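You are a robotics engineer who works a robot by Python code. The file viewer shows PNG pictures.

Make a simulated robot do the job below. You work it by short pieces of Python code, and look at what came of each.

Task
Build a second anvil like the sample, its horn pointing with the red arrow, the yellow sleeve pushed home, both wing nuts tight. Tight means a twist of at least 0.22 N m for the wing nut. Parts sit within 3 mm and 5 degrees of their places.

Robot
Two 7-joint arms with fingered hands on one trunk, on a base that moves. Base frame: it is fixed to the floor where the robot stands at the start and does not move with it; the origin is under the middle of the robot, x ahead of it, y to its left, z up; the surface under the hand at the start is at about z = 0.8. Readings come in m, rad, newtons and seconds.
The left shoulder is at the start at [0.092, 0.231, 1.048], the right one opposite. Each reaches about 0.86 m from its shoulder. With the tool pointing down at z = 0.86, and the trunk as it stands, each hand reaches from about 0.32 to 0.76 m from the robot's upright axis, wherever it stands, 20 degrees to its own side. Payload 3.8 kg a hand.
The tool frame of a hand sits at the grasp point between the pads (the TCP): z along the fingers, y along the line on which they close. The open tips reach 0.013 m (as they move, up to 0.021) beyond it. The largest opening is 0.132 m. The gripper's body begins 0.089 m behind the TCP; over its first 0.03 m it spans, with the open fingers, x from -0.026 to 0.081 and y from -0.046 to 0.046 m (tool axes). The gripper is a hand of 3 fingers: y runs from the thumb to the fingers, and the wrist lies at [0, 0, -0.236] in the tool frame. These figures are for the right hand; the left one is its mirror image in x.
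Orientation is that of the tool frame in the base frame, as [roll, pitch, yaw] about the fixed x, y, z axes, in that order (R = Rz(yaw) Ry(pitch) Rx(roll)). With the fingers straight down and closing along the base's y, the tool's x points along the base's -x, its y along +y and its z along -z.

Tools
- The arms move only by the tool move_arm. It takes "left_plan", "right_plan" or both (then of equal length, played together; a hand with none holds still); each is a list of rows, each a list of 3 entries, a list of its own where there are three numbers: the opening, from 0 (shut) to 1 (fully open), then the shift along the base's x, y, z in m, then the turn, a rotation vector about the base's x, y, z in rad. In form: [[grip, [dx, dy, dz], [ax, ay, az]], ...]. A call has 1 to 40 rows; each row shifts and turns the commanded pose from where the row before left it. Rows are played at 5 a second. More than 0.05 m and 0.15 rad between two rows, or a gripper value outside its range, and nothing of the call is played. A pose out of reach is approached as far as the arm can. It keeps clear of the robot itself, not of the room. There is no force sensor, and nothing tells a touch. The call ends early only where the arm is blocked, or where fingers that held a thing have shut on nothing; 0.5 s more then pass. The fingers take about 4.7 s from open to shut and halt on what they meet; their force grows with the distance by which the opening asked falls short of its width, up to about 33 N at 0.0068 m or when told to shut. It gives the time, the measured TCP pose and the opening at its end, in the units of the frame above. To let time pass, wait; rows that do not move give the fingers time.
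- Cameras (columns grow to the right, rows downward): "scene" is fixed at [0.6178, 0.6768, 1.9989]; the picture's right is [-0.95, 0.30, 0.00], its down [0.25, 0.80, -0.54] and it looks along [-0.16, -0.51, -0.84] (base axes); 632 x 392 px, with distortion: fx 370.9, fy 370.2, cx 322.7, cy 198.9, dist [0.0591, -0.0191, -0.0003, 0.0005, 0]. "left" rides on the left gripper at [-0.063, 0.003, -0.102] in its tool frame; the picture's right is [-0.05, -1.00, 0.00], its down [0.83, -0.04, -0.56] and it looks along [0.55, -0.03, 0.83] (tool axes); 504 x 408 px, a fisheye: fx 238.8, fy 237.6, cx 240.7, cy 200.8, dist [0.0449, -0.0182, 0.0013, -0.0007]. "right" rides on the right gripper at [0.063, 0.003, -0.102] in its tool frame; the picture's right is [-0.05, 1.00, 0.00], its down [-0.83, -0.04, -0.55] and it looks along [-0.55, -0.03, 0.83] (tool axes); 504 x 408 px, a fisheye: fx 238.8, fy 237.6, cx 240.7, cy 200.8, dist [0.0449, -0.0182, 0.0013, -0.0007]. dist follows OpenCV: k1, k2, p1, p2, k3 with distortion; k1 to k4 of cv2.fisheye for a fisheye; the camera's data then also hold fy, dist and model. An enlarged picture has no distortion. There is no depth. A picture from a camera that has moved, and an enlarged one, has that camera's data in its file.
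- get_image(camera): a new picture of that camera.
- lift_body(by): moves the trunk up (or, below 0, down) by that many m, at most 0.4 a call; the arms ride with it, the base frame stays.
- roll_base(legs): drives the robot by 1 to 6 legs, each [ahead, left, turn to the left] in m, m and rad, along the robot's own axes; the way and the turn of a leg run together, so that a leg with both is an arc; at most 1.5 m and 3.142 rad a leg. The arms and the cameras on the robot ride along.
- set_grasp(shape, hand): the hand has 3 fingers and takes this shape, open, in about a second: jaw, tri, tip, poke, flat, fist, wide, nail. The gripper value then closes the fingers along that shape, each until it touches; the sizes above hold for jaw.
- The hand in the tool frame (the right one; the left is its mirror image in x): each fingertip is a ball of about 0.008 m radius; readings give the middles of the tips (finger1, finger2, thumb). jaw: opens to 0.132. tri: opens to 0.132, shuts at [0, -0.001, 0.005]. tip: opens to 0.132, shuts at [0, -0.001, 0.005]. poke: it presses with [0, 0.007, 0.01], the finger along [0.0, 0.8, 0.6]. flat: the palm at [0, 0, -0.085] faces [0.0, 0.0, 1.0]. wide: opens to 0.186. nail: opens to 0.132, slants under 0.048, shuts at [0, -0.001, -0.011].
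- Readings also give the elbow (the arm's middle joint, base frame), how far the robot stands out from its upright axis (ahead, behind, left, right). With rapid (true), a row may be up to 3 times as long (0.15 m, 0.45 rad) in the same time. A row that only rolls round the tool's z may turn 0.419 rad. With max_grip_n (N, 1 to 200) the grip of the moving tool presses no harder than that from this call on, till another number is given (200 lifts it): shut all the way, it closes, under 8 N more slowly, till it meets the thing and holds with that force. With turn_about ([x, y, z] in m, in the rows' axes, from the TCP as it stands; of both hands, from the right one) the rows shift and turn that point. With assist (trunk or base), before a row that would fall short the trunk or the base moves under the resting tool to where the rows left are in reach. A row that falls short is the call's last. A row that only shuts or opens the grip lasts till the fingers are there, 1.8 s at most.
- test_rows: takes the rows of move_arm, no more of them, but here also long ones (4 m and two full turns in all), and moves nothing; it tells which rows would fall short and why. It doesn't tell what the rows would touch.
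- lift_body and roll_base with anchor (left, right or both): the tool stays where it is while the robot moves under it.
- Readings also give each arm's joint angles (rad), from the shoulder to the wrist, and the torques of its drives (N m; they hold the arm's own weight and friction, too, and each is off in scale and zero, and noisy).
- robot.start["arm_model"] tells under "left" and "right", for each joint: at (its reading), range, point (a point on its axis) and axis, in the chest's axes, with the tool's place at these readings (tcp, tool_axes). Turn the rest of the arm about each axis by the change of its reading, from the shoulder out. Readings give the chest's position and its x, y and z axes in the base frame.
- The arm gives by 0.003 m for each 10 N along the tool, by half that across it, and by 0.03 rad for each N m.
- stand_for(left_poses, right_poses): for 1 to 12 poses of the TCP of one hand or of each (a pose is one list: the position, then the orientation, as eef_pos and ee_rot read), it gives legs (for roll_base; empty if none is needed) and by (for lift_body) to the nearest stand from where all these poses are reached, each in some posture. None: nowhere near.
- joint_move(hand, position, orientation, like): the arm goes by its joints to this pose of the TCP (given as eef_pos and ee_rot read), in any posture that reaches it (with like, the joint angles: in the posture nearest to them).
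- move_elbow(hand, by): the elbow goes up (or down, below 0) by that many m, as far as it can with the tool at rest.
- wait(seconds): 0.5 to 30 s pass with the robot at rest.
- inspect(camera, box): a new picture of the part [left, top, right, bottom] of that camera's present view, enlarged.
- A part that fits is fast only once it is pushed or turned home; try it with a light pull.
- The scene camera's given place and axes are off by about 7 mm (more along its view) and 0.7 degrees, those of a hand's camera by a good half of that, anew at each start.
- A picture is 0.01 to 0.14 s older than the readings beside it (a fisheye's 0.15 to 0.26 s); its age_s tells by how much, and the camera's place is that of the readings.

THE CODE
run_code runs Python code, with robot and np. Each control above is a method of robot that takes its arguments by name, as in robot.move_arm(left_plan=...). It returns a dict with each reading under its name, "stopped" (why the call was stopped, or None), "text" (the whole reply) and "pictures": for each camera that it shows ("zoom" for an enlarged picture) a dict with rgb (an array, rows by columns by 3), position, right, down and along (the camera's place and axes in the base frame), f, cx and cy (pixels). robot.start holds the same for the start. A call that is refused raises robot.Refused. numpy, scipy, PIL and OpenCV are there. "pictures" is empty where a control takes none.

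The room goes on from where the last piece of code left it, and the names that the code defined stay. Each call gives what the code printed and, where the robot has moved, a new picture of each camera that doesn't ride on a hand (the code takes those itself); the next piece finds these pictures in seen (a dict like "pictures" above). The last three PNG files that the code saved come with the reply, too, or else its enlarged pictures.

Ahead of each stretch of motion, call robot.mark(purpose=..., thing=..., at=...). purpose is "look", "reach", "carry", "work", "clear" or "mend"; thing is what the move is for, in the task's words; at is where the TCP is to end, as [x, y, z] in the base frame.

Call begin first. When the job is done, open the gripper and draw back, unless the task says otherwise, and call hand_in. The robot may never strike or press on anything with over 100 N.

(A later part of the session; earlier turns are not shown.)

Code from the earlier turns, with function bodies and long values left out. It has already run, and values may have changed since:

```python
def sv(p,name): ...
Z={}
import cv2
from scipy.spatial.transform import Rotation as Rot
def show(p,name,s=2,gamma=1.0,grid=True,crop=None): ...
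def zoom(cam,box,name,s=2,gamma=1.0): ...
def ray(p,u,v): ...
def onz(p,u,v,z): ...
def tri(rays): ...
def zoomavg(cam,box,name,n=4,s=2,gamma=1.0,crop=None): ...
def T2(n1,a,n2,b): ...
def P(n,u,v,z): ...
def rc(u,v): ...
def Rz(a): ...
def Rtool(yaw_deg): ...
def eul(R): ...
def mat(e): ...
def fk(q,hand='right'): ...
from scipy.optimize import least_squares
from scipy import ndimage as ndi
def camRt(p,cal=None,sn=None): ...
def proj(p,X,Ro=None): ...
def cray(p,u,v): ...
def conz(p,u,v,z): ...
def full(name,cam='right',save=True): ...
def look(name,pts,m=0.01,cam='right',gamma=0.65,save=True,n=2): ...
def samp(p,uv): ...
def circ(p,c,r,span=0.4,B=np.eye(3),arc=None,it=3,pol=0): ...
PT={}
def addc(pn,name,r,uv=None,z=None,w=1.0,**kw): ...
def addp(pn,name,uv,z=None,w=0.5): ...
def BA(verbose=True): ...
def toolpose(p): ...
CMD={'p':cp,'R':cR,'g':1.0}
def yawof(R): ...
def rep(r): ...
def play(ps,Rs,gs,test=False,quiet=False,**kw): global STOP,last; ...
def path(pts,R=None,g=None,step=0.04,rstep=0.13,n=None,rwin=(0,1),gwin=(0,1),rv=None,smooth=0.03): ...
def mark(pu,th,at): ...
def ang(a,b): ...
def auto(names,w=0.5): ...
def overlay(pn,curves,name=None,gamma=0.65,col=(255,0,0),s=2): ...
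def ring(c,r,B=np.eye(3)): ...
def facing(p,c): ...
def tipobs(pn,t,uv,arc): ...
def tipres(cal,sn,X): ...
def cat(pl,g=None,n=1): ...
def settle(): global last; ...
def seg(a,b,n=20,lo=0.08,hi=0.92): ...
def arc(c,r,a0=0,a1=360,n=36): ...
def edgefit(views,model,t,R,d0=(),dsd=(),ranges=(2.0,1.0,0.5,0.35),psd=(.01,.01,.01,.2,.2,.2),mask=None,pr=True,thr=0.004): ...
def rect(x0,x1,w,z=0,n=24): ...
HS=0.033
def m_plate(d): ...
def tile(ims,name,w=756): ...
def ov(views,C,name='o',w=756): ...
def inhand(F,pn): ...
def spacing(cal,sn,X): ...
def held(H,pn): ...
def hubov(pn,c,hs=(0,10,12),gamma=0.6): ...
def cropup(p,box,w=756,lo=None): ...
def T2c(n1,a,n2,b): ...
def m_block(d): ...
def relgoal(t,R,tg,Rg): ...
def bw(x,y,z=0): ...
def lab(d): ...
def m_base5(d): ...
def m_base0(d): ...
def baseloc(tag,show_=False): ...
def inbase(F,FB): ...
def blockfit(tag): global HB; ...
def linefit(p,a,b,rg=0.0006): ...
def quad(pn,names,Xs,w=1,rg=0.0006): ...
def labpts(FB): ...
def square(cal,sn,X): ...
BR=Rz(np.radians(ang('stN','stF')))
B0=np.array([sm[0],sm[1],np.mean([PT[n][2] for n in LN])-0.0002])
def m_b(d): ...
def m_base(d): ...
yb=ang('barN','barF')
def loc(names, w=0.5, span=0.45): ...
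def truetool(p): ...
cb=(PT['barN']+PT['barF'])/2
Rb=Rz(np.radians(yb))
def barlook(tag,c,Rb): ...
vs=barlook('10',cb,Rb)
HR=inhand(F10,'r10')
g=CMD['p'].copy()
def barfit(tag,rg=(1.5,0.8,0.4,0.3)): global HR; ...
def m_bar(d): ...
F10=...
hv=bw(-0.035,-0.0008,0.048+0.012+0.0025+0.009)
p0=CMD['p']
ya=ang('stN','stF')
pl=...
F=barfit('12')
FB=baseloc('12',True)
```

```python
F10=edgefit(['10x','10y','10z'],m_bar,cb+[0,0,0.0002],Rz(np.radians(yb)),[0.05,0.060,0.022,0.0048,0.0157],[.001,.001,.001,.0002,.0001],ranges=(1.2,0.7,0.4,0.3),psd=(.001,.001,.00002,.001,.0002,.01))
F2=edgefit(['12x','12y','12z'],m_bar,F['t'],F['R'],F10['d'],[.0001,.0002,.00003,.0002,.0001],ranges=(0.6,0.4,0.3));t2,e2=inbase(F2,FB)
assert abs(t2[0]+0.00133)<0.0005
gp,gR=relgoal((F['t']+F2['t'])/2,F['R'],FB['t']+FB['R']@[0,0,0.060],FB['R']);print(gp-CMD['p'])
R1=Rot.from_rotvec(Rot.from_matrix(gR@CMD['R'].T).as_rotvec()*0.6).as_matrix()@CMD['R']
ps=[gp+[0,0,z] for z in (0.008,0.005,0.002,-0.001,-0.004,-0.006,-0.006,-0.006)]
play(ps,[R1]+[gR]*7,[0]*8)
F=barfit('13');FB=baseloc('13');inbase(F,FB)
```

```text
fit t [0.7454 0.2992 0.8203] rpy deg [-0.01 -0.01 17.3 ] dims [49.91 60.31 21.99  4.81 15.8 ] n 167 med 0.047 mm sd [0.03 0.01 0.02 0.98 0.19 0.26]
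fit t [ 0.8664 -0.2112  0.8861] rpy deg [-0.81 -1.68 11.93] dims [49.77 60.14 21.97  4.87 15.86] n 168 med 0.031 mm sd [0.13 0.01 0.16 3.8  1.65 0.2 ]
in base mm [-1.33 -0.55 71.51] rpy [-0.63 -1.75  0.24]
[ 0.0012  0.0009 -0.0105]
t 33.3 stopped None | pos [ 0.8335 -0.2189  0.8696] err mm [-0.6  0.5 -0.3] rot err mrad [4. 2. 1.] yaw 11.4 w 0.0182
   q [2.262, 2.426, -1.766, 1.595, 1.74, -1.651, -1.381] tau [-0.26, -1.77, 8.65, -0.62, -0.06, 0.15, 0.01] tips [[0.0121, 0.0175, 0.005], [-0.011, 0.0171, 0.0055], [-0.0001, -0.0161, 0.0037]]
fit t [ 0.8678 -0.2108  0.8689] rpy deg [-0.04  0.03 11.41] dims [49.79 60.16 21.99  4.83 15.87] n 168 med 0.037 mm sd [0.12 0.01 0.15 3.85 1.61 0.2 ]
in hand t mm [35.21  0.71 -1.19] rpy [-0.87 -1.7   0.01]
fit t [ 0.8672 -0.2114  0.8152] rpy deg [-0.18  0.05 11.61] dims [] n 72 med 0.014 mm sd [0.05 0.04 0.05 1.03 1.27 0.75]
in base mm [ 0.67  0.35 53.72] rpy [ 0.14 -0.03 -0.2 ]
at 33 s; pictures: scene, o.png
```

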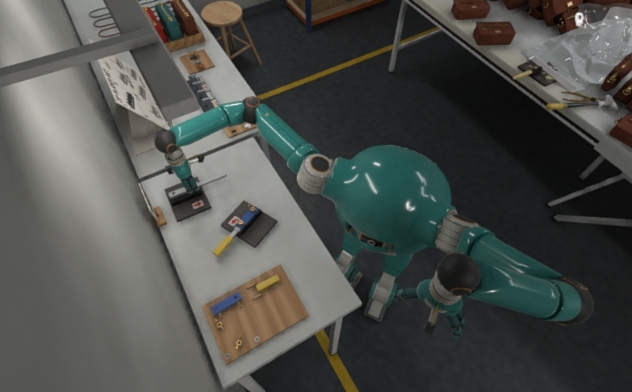

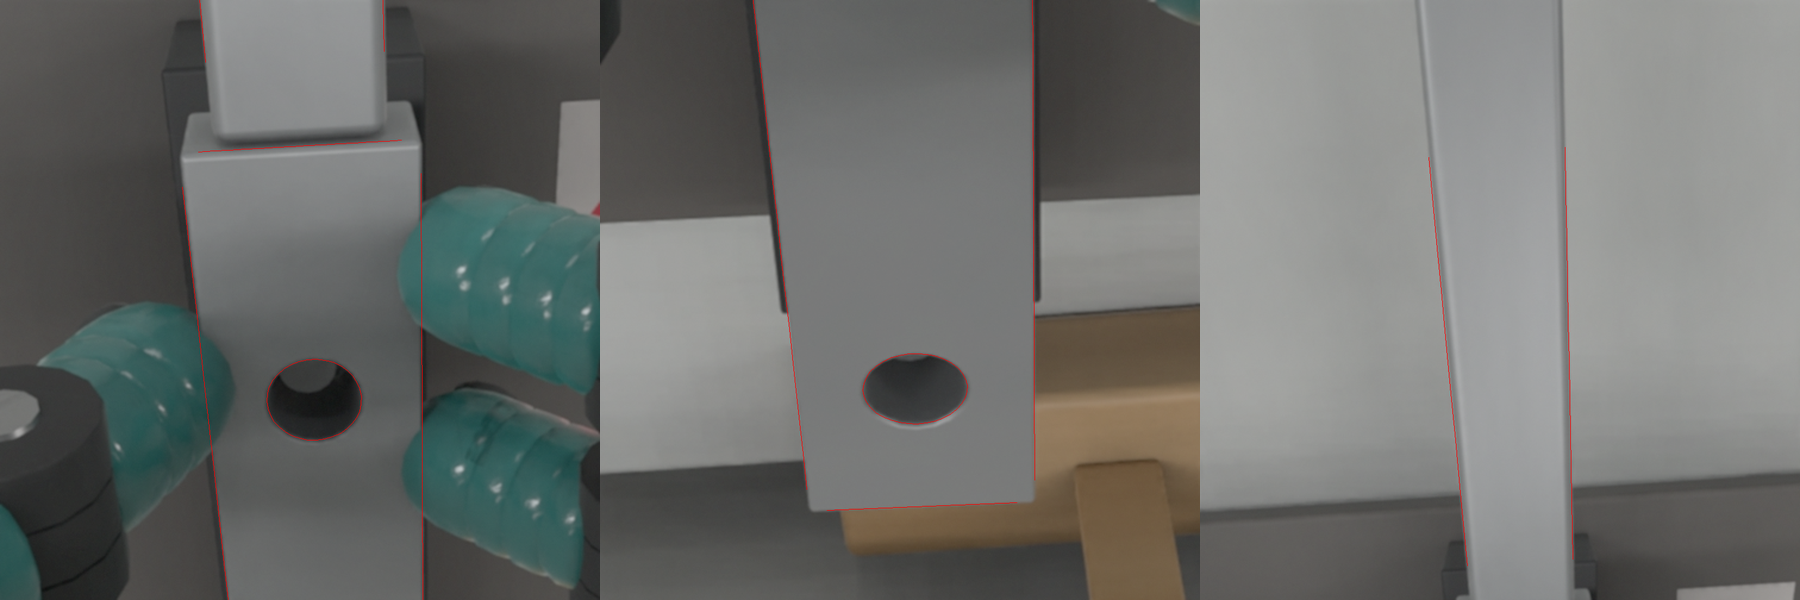

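```python
gp=CMD['p']+BR@[-0.0004,-0.0003,-0.0197];gR=Rz(np.radians(0.15))@CMD['R']
play(*cat(path([gp],gR,step=0.006),n=2))
F=barfit('14');FB=baseloc('14');inbase(F,FB)
```

```text
t 35.1 stopped None | pos [ 0.8314 -0.2205  0.8511] err mm [-2.3 -0.7  0.9] rot err mrad [ 4.  2. -2.] yaw 11.4 w 0.0184
   q [2.257, 2.431, -1.822, 1.609, 1.74, -1.59, -1.382] tau [-0.86, -2.47, 8.24, -0.92, 0.06, -0.09, -0.01] tips [[0.0121, 0.0175, 0.005], [-0.011, 0.0171, 0.0055], [-0.0001, -0.0161, 0.0037]]
fit t [ 0.8683 -0.2107  0.8486] rpy deg [-0.06 -0.12 11.24] dims [49.83 60.07 22.04  4.75 15.5 ] n 167 med 0.072 mm sd [0.13 0.01 0.17 4.12 1.79 0.25]
in hand t mm [35.5   0.76 -1.66] rpy [-0.97 -1.87 -0.04]
fit t [ 0.8681 -0.2105  0.8148] rpy deg [-0.09  0.11 11.51] dims [] n 66 med 0.018 mm sd [0.05 0.05 0.05 1.07 1.23 0.77]
in base mm [ 0.07 -0.3  33.79] rpy [ 0.03 -0.23 -0.27]
at 35 s; pictures: scene, o.png
```

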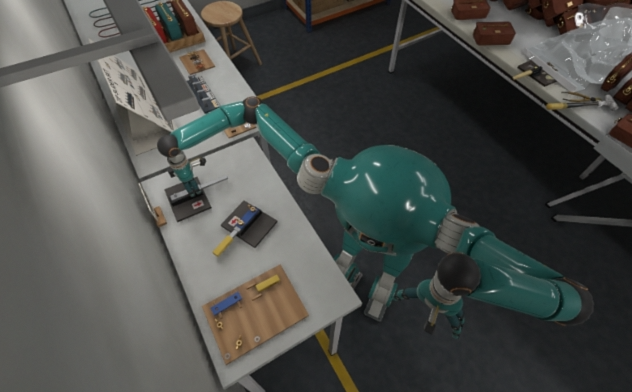

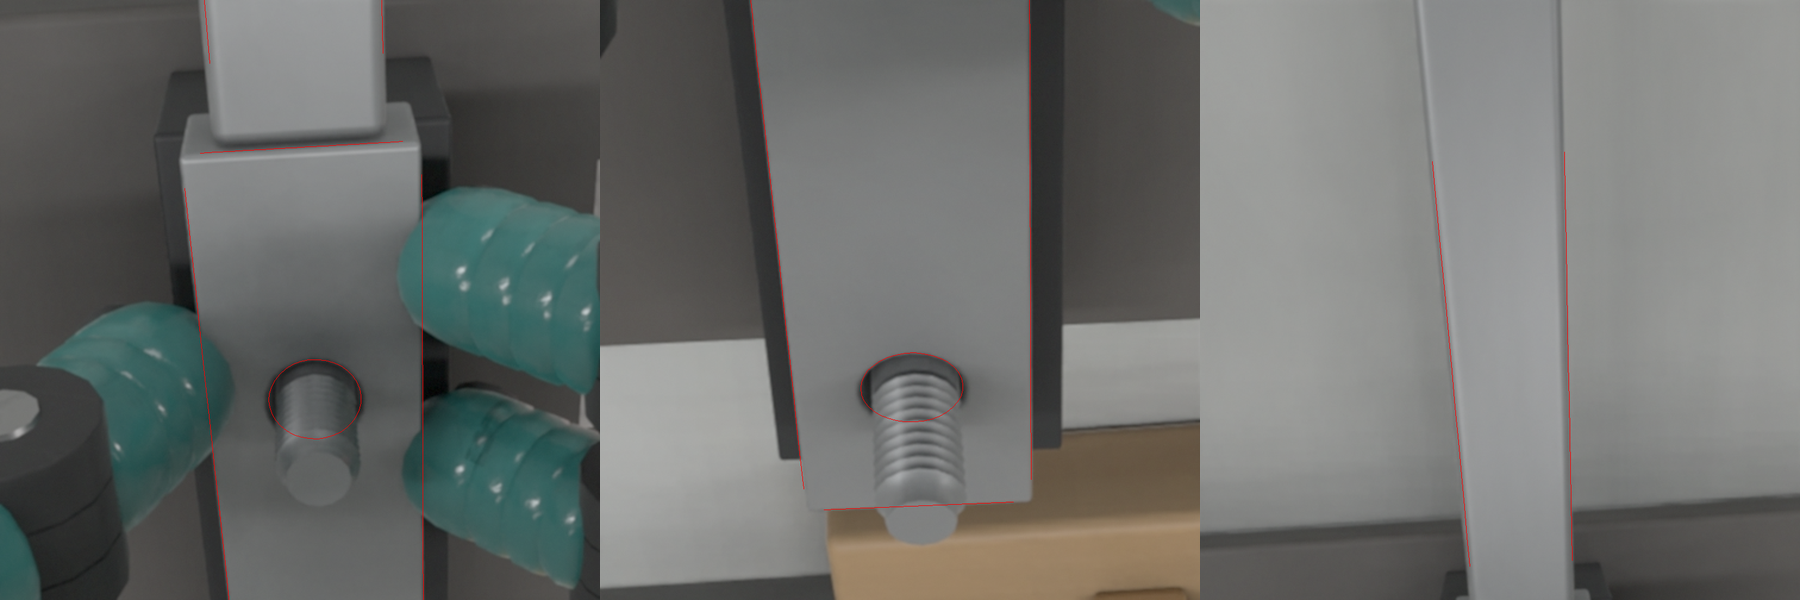

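```python
p0=CMD['p'].copy()
mark('clear','grey horn bar',[p0[0],p0[1],0.9])
play([p0],[CMD['R']],[0.31],quiet=True)
yl=ang('blN','blF');cl=(PT['blN']+PT['blF'])/2;Rl=Rz(np.radians(yl));gb=cl+Rl@[0,-0.0005,0];gb[2]=0.8232;print(yl,gb)
mark('reach','blue plate',gb)
pl=path([[p0[0],p0[1],0.90],[0.825,-0.10,0.915],[0.80,0.14,0.905],[gb[0],gb[1],0.87],[gb[0],gb[1],0.84]],Rtool(yl),0.31,step=0.044,rwin=(0.2,0.85),smooth=0.025)
play(*cat(pl,n=2))
full('r15');auto(['blN','blF']);BA(False);truetool(Z['r15'])
def platelook(tag,c,Rb):
    vs=[tag+s for s in 'xy']
    look(vs[0],[c+Rb@[-0.045,0,0],c+Rb@[-0.015,0,0]],0.017,save=False);look(vs[1],[c+Rb@[0.045,0,0],c+Rb@[0.01,0,0]],0.017,save=False);return vs
vs=platelook('15',cl,Rl);cl=(PT['blN']+PT['blF'])/2
F15=edgefit(vs,m_plate,cl+[0,0,0.0002],Rl,[0.096,0.028,0.0048],[.001,.001,.0002],ranges=(0.8,0.5,0.3),psd=(.001,.001,.00002,.001,.0002,.01));ov(vs,F15['C'])
```

```text
16.465689508548284 [0.7901 0.2337 0.8232]
t 39.8 stopped None | pos [0.7896 0.233  0.8411] err mm [-0.5 -0.7  1.1] rot err mrad [ 4.  7. -1.] yaw 16.4 w 0.0413
   q [2.196, 1.445, -1.653, 1.709, 1.822, -1.41, -0.405] tau [12.35, 3.99, 7.5, -0.91, -0.06, 0.1, -0.06] tips [[0.0116, 0.028, 0.0055], [-0.0121, 0.0282, 0.0045], [0.0004, -0.0294, 0.0034]]
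blN_18 blN [535.3 494.2] [0.757  0.2256 0.8211] r 4.87 e 0.034
blF_18 blF [535.4 496.1] [0.8206 0.2444 0.8211] r 4.81 e 0.034
cost 37.6367595773803 313 
scene [ 0.6014 -1.4929  0.2503  8.9959  5.7545 -8.4335] 
right [  0.2972  -1.8787  -4.86     2.5562 -10.8721  -0.9697] +- [0.2942 0.2691 0.4386 0.9578 0.9315 0.8281]
seen tool [0.7903 0.2337 0.8399] minus cmd mm [ 0.12 -0.02 -0.07] rot mrad [ 2.   4.6 -0.6]
fit t [0.7896 0.2344 0.8216] rpy deg [ 0.    0.   16.51] dims [96.07 27.97  4.81] n 151 med 0.068 mm sd [0.02 0.01 0.02 0.99 0.2  0.39]
at 40 s; pictures: scene, r15.png, o.png
```

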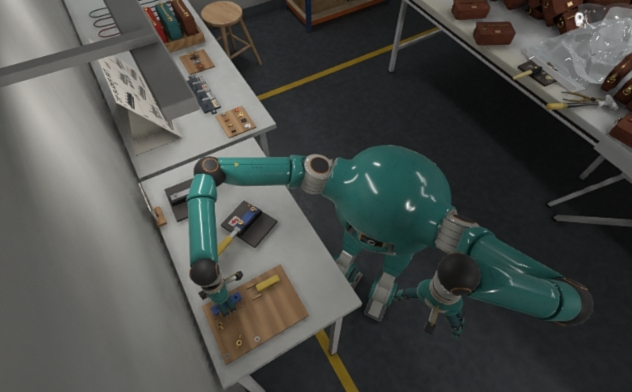

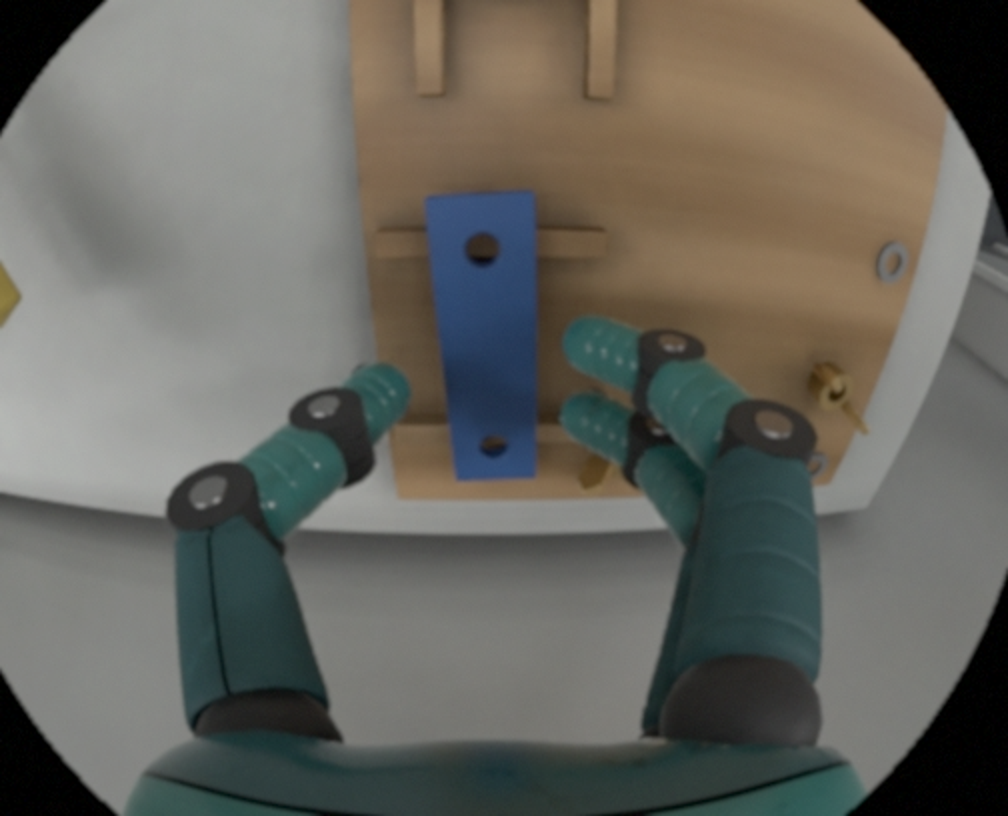

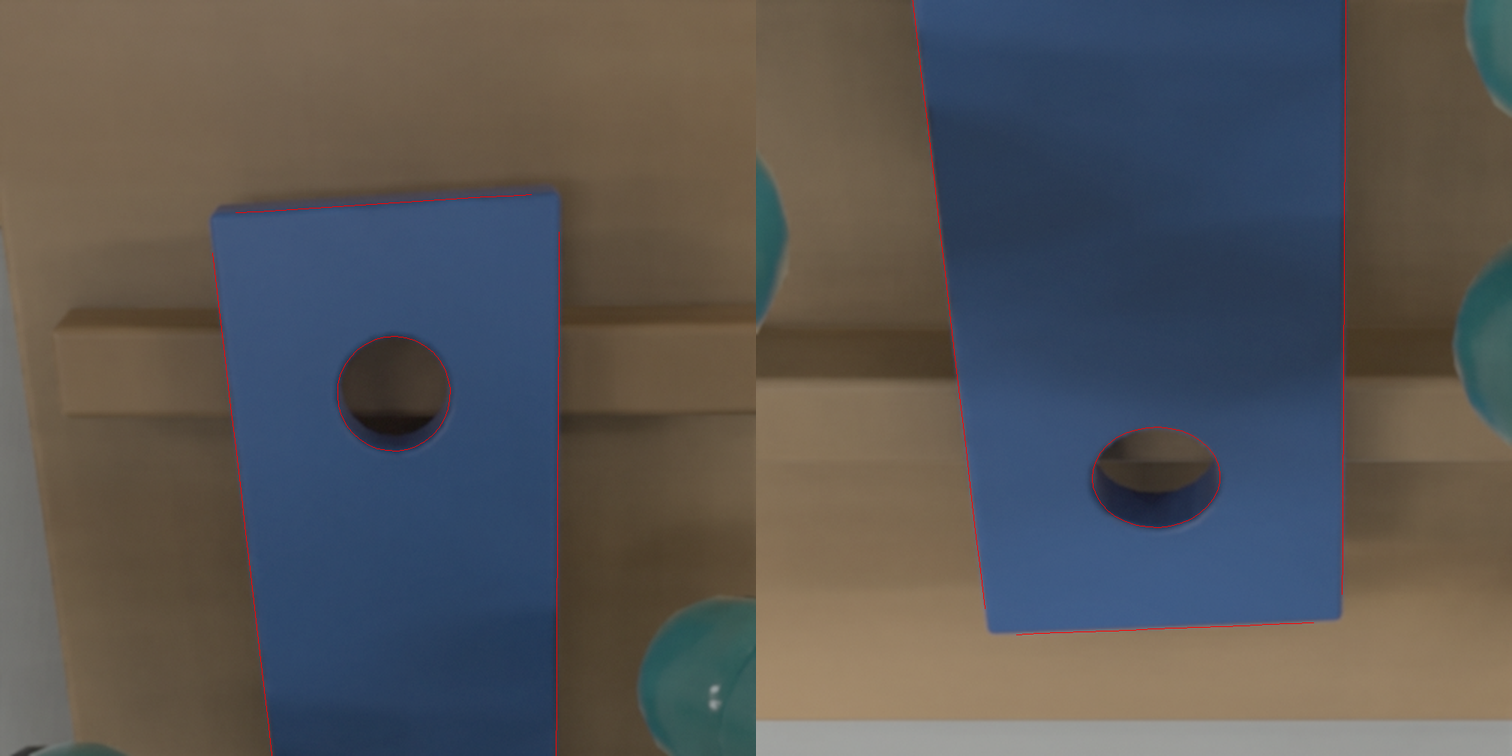

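```python
auto(['w1','n2'])
gb=cl+Rl@[0,-0.0006,0];gb[2]=0.823
play(*cat(cat(path([gb],step=0.008)),0.0),max_grip_n=15)
full('r16',save=False);HL=inhand(F15,'r16')
def bluefit(tag,rg=(1.5,0.8,0.4,0.3)):
    global HL
    full('r'+tag,save=False);c,Rb=held(HL,'r'+tag);vs=platelook(tag,c,Rb)
    F=edgefit(vs,m_plate,c,Rb,[0.096,0.028,0.0048],[.0001,.00005,.0002],ranges=rg);HL=inhand(F,'r'+tag);ov(vs,F['C']);return F
F=bluefit('16')
```

```text
w1_18 w1 [486.  519.6] [0.7189 0.3682 0.81  ] r 8.01 e 0.023
n2_18 n2 [496.6 506. ] [0.7718 0.3645 0.8184] r 4.30 e 0.019
t 42.2 stopped None | pos [0.7879 0.2336 0.823 ] err mm [-1.9 -0.2  0. ] rot err mrad [ 4.  7. -1.] yaw 16.4 w 0.0251
   q [2.164, 1.44, -1.658, 1.717, 1.805, -1.375, -0.398] tau [12.31, 4.25, 7.46, -1.02, -0.1, 0.22, -0.01] tips [[0.0121, 0.0191, 0.0053], [-0.0125, 0.0196, 0.0055], [0.0003, -0.0212, 0.0036]]
in hand t mm [ 0.05 -0.49 -3.23] rpy [-0.3  -0.23 -0.01]
fit t [0.7896 0.2345 0.8232] rpy deg [ 0.26  0.64 17.16] dims [95.91 27.86  4.8 ] n 143 med 0.053 mm sd [0.06 0.01 0.12 4.21 1.69 0.39]
in hand t mm [ 0.13 -0.4  -1.6 ] rpy [-0.05  0.41  0.63]
at 42 s; pictures: scene, o.png
```

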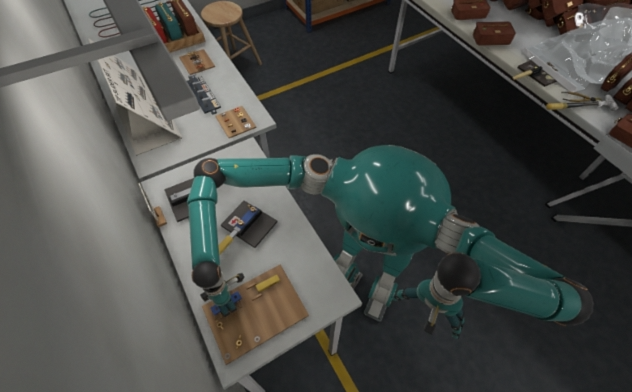

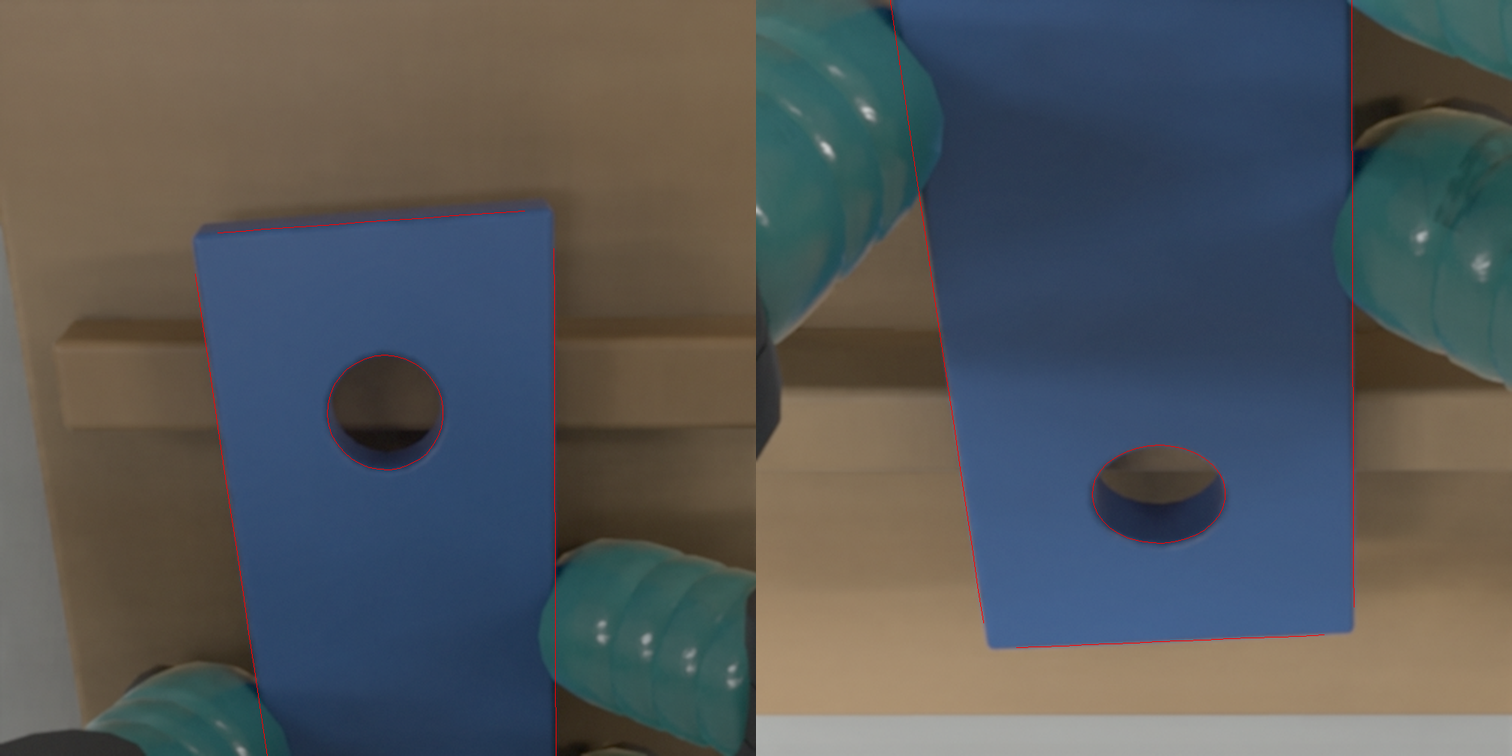

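```python
mark('carry','blue plate',bw(0,0.0004,0.0406))
hv=bw(0,0.0004,0.048+0.005+0.0016+0.007);p0=CMD['p']
pl=path([[p0[0],p0[1],0.87],[0.805,0.14,0.91],[0.85,-0.11,0.91],hv+[0,0,0.018],hv],Rtool(ya-0.6),step=0.04,rwin=(0.1,0.9),smooth=0.025)
play(*cat(pl,n=2))
F=bluefit('17');FB=baseloc('17');inbase(F,FB)
```

```text
t 45.9 stopped None | pos [ 0.865  -0.2115  0.8772] err mm [-1.9  0.6  0.8] rot err mrad [-1.  3.  3.] yaw 11.1 w 0.0251
   q [2.251, 2.339, -1.766, 1.492, 1.742, -1.618, -1.395] tau [-0.2, -1.42, 7.16, -0.79, -0.04, 0.03, 0.06] tips [[0.0121, 0.0191, 0.0053], [-0.0125, 0.0196, 0.0055], [0.0003, -0.0212, 0.0036]]
fit t [ 0.8672 -0.212   0.8759] rpy deg [-0.31  0.49 11.68] dims [95.8  27.9   4.89] n 143 med 0.053 mm sd [0.06 0.01 0.12 3.85 1.7  0.38]
in hand t mm [ 0.34 -0.21 -1.74] rpy [-0.36  0.58  0.47]
fit t [ 0.868  -0.212   0.8149] rpy deg [-0.11 -0.04 11.61] dims [] n 105 med 0.019 mm sd [0.03 0.03 0.03 0.75 0.98 0.51]
in base mm [-0.75 -0.04 60.94] rpy [-0.2   0.53  0.07]
at 46 s; pictures: scene, o.png
```

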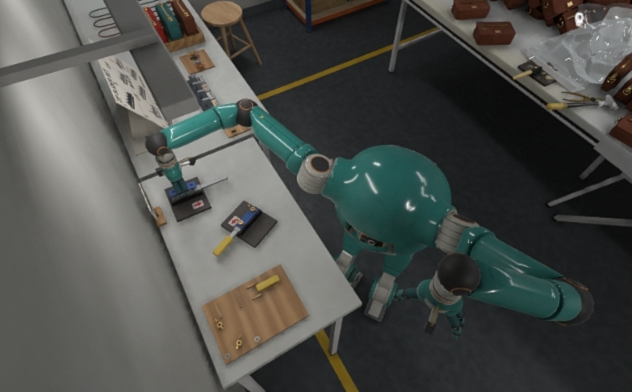

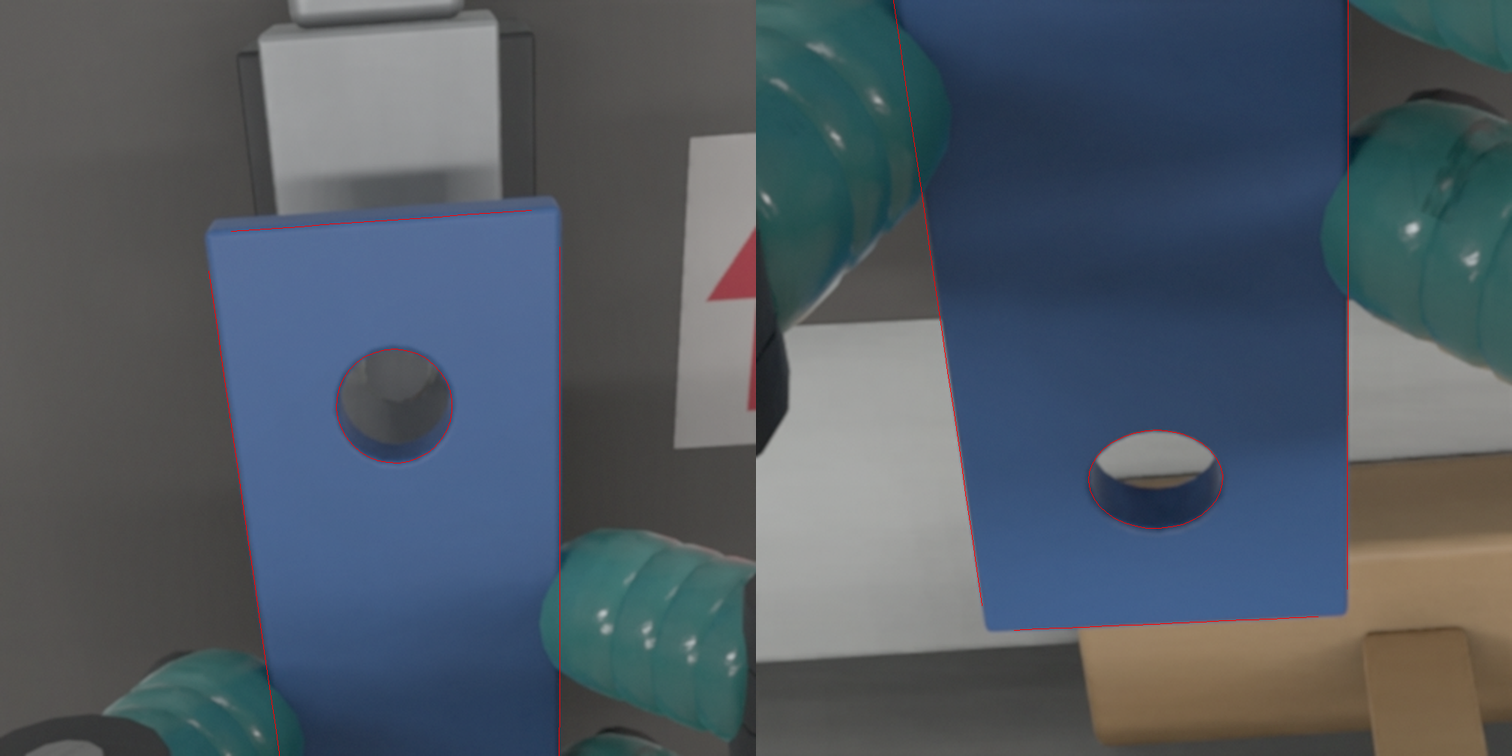

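```python
gp=CMD['p']+BR@[0.0006,0,0];gR=Rot.from_rotvec(BR@np.radians([0.1,-0.3,0])).as_matrix()@CMD['R']
zs=(0.003,0.006,0.009,0.012,0.016,0.0195,0.0213,0.0213,0.0213)
play([gp-[0,0,z] for z in zs],[gR]*len(zs),[0]*len(zs))
F=bluefit('18',rg=(0.6,0.4,0.3));FB=baseloc('18');inbase(F,FB)
look('horn18',[bw(-0.17,0,0.032),bw(-0.12,0,0.032)],0.012)
```

```text
t 47.8 stopped None | pos [ 0.8651 -0.2119  0.8565] err mm [-2.4  0.1  1.4] rot err mrad [-4.  8.  3.] yaw 11.1 w 0.0251
   q [2.244, 2.339, -1.827, 1.506, 1.751, -1.55, -1.396] tau [0.08, -1.19, 7.98, -0.89, -0.04, 0.07, 0.01] tips [[0.0121, 0.0191, 0.0053], [-0.0125, 0.0196, 0.0055], [0.0003, -0.0212, 0.0036]]
fit t [ 0.8675 -0.2111  0.8536] rpy deg [-0.29  0.12 11.55] dims [95.88 27.97  4.79] n 135 med 0.059 mm sd [0.06 0.02 0.13 3.8  1.99 0.43]
in hand t mm [ 0.36 -0.24 -1.88] rpy [-0.34  0.14  0.44]
fit t [ 0.8679 -0.2105  0.8145] rpy deg [-0.06 -0.03 11.62] dims [] n 103 med 0.023 mm sd [0.03 0.03 0.03 0.67 0.91 0.53]
in base mm [-0.43 -0.56 39.13] rpy [-0.23  0.14 -0.07]
Traceback (most recent call last):
  File "code44", line 5, in <module>
    look('horn18',[bw(-0.17,0,0.032),bw(-0.12,0,0.032)],0.012)
    ~~~~^^^^^^^^^^^^^^^^^^^^^^^^^^^^^^^^^^^^^^^^^^^^^^^^^^^^^^
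  File "code14", line 43, in look
    p=robot.inspect(camera=cam,box=box)['pictures']['zoom'];acc.append(p['rgb'].astype(np.float32))
      ~~~~~~~~~~~~~^^^^^^^^^^^^^^^^^^^^
Refused: -24 is not a number from 0 to 408
at 48 s; pictures: scene, o.png
```

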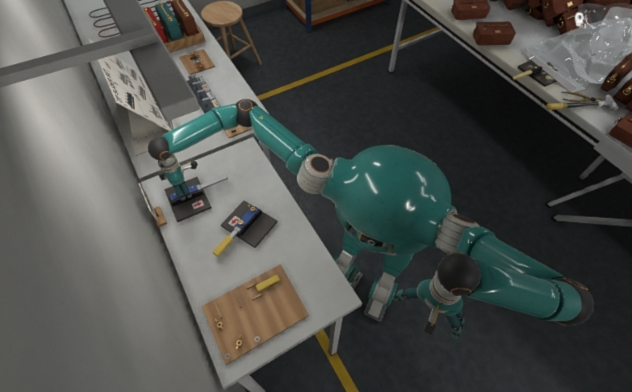

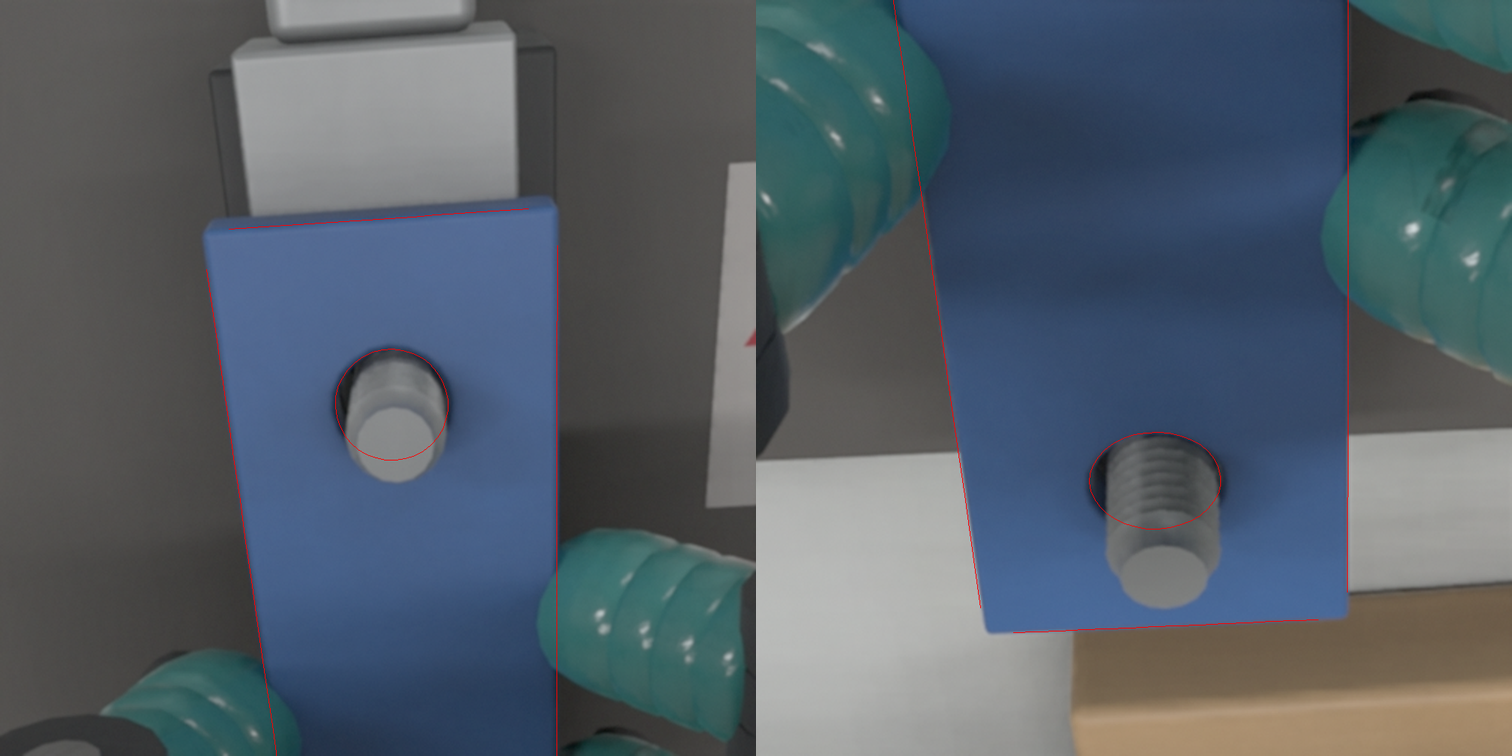

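```python
def contour(p,score,thr,bad=None,seed=None,step=3,up=3):
    s=cv2.resize(ndi.gaussian_filter(score,0.5).astype(np.float32),None,fx=up,fy=up,interpolation=cv2.INTER_CUBIC)
    m=(s>thr).astype(np.uint8);m=cv2.morphologyEx(m,cv2.MORPH_OPEN,np.ones((5,5),np.uint8))
    cs,_=cv2.findContours(m,cv2.RETR_EXTERNAL,cv2.CHAIN_APPROX_NONE)
    cs=[c for c in cs if cv2.contourArea(c)>400*up*up]
    if not cs: return np.zeros((0,2))
    q=(np.vstack([c[::step*up,0,:] for c in cs])+0.5)/up-0.5;H,W=score.shape
    q=q[(q[:,0]>3)&(q[:,0]<W-4)&(q[:,1]>3)&(q[:,1]<H-4)]
    if bad is not None:
        b=ndi.binary_dilation(bad,iterations=6);q=q[~b[np.round(q[:,1]).astype(int),np.round(q[:,0]).astype(int)]]
    return q
def rays(p,q):
    R,o=camRt(p);d=np.c_[(q[:,0]-p['cx'])/p['f'],(q[:,1]-p['cy'])/p['f'],np.ones(len(q))]@R.T
    return np.tile(o,(len(q),1)),d/np.linalg.norm(d,axis=1)[:,None]
def sdbox(X,h,r):
    q=np.abs(X)-(h-r);return np.linalg.norm(np.maximum(q,0),axis=-1)+np.minimum(q.max(-1),0)-r
def raymin(O,D,f):
    t=-(O*D).sum(1);a=t-0.12;b=t+0.12
    for i in range(32):
        m1=a+(b-a)*0.45;m2=a+(b-a)*0.55;k_=f(O+D*m1[:,None])<f(O+D*m2[:,None]);b=np.where(k_,m2,b);a=np.where(k_,a,m1)
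    X=O+D*((a+b)/2)[:,None];return f(X),X
def boxfit(Q,t,R,dims,psd,dsd,keep=None,pr=True):
    O,D=[np.vstack(a) for a in zip(*[rays(Z[pn],q) for pn,q in Q.items()])]
    x0=np.r_[np.zeros(6),dims];sd=np.r_[psd,dsd];x=x0.copy()
    def ev(x,O,D):
        Rm=R@Rot.from_rotvec(x[3:6]).as_matrix();tm=t+R@x[:3]
        return raymin((O-tm)@Rm,D@Rm,lambda X:sdbox(X,x[6:9]/2,x[9]))
    for sc_ in (0.001,0.0003,0.0001):
        e,X=ev(x,O,D);ok=np.abs(e)<sc_*5
        if keep is not None: ok&=keep(X)
        for it in range(2):
            w=1/np.sqrt(1+(ev(x,O[ok],D[ok])[0]/sc_)**2)
            s=least_squares(lambda y:np.r_[ev(x0+y*sd,O[ok],D[ok])[0]*w/0.0002,y],(x-x0)/sd,diff_step=None,jac=lambda y:np.array([(np.r_[ev(x0+(y+dy)*sd,O[ok],D[ok])[0]*w/0.0002,y+dy]-np.r_[ev(x0+(y-dy)*sd,O[ok],D[ok])[0]*w/0.0002,y-dy])/0.02 for dy in np.eye(10)*0.01]).T,max_nfev=6);x=x0+s.x*sd
    Rm=R@Rot.from_rotvec(x[3:6]).as_matrix();tm=t+R@x[:3];e=ev(x,O[ok],D[ok])[0]
    if pr:print('box t',tm,'rpy',np.round(np.degrees(eul(Rm)),2),'dims',np.round(x[6:]*1e3,2),'n',ok.sum(),len(ok),'med %.3f'%(np.median(abs(e))*1e3),'sd',np.round(np.sqrt(np.diag(np.linalg.inv(s.jac.T@s.jac)))*sd*1e3,2))
    return dict(t=tm,R=Rm,d=x[6:],C=boxw(tm,Rm,x[6:9]))
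def boxw(t,R,d):
    h=np.array(d[:3])/2;C=[]
    for z in(-1,1):C.append(t+(np.array([[-1,-1,z],[1,-1,z],[1,1,z],[-1,1,z],[-1,-1,z]])*h)@R.T)
    for x in(-1,1):
        for y in(-1,1):C.append(t+(np.array([[x,y,-1],[x,y,1]])*h)@R.T)
    return C
def yel(p):
    a=np.asarray(p['rgb'],np.float32);return (a[...,1]-a[...,2])/(a[...,1]+a[...,2]+8)-0.8*(a[...,0]-a[...,1])/(a[...,0]+a[...,1]+8)
def tealm(p):
    a=ndi.gaussian_filter(np.asarray(p['rgb'],np.float32),(1,1,0));return (a[...,1]>a[...,0]*1.2+3)&(a[...,1]>a[...,2]*0.9)
for pn in ['t2','sl1','b','sample']: print(pn,np.round(np.percentile(yel(Z[pn]),[20,50,80,93,97,99.5]),2))
QS={pn:contour(Z[pn],yel(Z[pn]),0.22) for pn in ['t2','sl1']}
FS0=boxfit(QS,np.array([0.648,0.209,0.8162]),Rz(np.radians(12)),[0.078,0.022,0.016,0.002],[.005,.005,.003,1e-4,1e-4,.05],[.003,.002,.003,.001])
QQ={pn:contour(Z[pn],yel(Z[pn]),0.17) for pn in ['b','sample','c3']}
ys=ang('snR','snF');Rsm=Rz(np.radians(ys));S0=(PT['snR']+PT['snF'])/2;S0[2]=B0[2]
FSS=boxfit(QQ,S0+Rsm@[0.13,0,0.028],Rsm,FS0['d'],[.005,.005,.003,1e-4,1e-4,.05],[.003,.002,.003,.001]);print('sample sleeve',Rsm.T@(FSS['t']-S0),ys)
ov(['t2','sl1'],FS0['C'],'o');ov(['b','c3'],FSS['C'],'o2')
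```

```text
t2 [0.02 0.04 0.06 0.26 0.29 0.32]
sl1 [0.03 0.06 0.08 0.28 0.3  0.32]
b [0.01 0.02 0.02 0.27 0.31 0.33]
sample [0.01 0.01 0.02 0.02 0.04 0.3 ]
box t [0.6504 0.208  0.8158] rpy [-0.    0.   12.41] dims [77.45 21.6  16.81  1.44] n 402 447 med 0.174 sd [0.05 0.06 0.19 0.1  0.1  0.97 0.12 0.14 0.34 0.28]
box t [0.7666 0.0432 0.843 ] rpy [ 0.    0.   39.04] dims [76.35 21.11 14.15 -0.15] n 294 321 med 0.060 sd [0.05 0.05 0.1  0.1  0.1  1.14 0.12 0.09 0.2  0.59]
sample sleeve [0.1291 0.     0.0282] 39.0652924092967
at 48 s; pictures: o.png, o2.png
```

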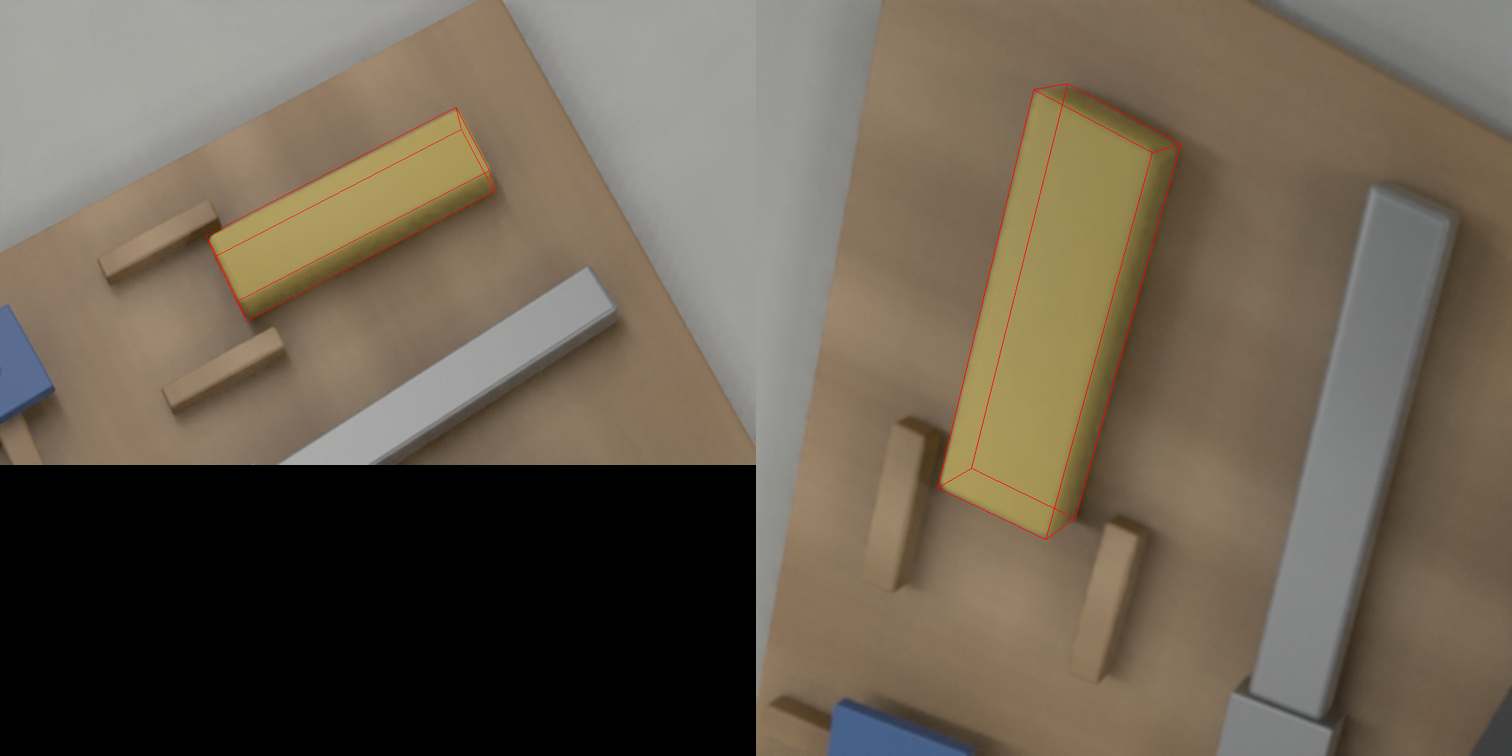

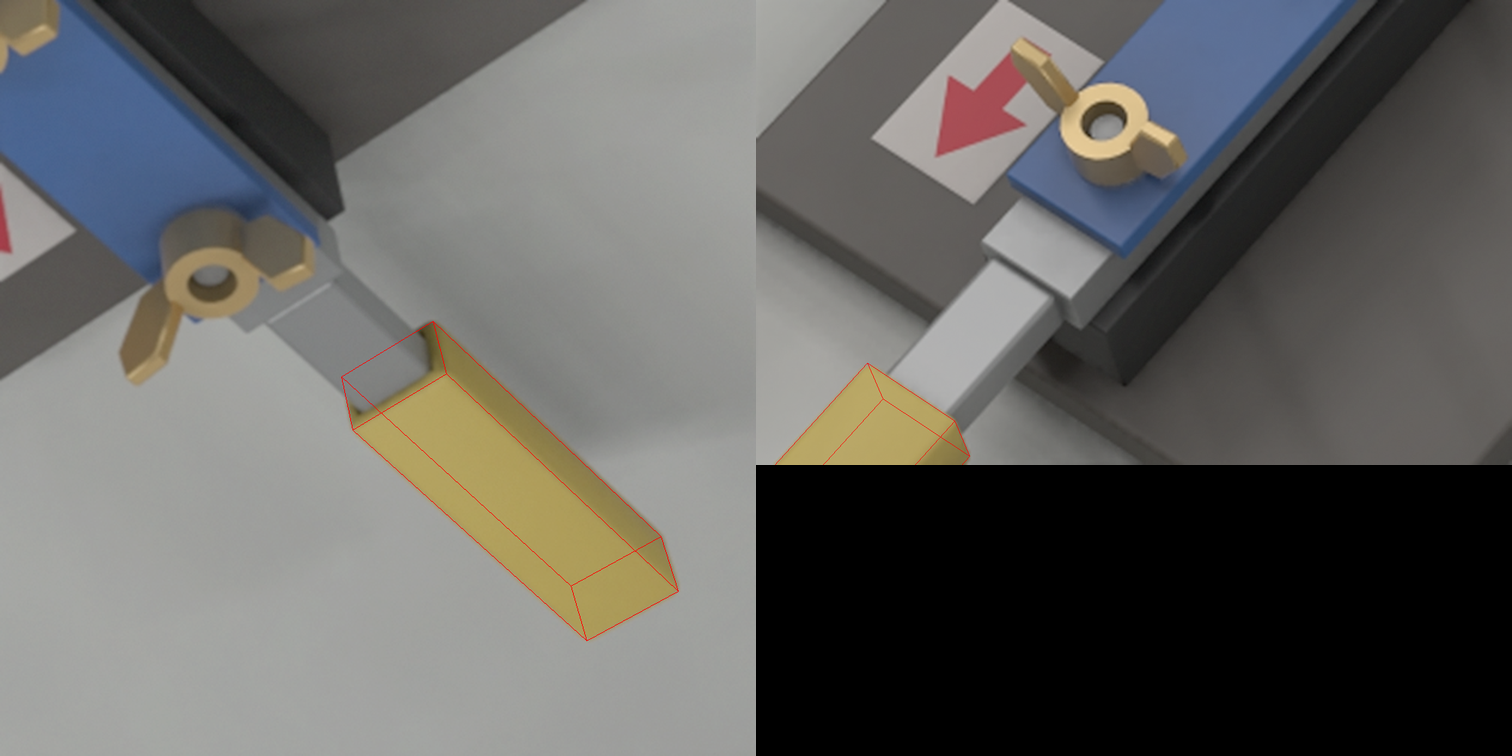

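```python
p0=CMD['p'].copy()
mark('clear','blue plate',[p0[0],p0[1],0.9])
play([p0],[CMD['R']],[0.31],quiet=True)
ysl=12.4;gb=FS0['t']+Rz(np.radians(ysl))@[-0.002,0,0];gb[2]=0.8228
mark('reach','yellow sleeve',gb)
pl=path([[p0[0],p0[1],0.895],[0.82,-0.12,0.915],[0.69,0.13,0.91],[gb[0],gb[1],0.875],[gb[0],gb[1],0.845]],Rtool(ysl),0.31,step=0.044,rwin=(0.2,0.85),smooth=0.025)
play(*cat(pl,n=2))
full('r19')
def sleevefit(tag,t,R,dims,psd,dsd,thr=0.21,keep=None):
    vs=[tag+s for s in 'uv']
    look(vs[0],[t+R@[-0.038,0,0.007],t+R@[-0.005,0,0.007]],0.014,save=False);look(vs[1],[t+R@[0.038,0,0.007],t+R@[0.005,0,0.007]],0.014,save=False)
    Q={pn:contour(Z[pn],yel(Z[pn]),thr,tealm(Z[pn]),step=5) for pn in vs}
    F=boxfit(Q,t,R,dims,psd,dsd,keep);ov(vs,F['C']);return F,Q
F19,Q19=sleevefit('19',FS0['t'],FS0['R'],[0.0775,0.0215,0.0155,0.0013],[.003,.003,.001,.002,.002,.03],[.001,.001,.0005,.0005])
print(np.percentile(yel(Z['19u']),[10,30,50,70,90]))
```

```text
t 52.9 stopped None | pos [0.6461 0.2074 0.8461] err mm [-2.3 -0.1  1.1] rot err mrad [-0.  4.  3.] yaw 12.6 w 0.0413
   q [2.229, 1.518, -1.573, 2.234, 1.796, -1.405, 0.133] tau [11.11, 3.02, 6.79, -0.76, -0.01, 0.07, -0.03] tips [[0.0119, 0.0285, 0.0044], [-0.0124, 0.0276, 0.0043], [-0.0005, -0.0291, 0.0042]]
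box t [0.6503 0.2093 0.8167] rpy [ 0.    0.08 12.42] dims [78.13 22.65 15.66  1.76] n 400 400 med 0.056 sd [0.44 0.02 0.84 1.91 1.94 0.65 0.57 0.15 0.43 0.23]
[0.0973 0.1116 0.1251 0.2714 0.3323]
at 53 s; pictures: scene, r19.png, o.png
```

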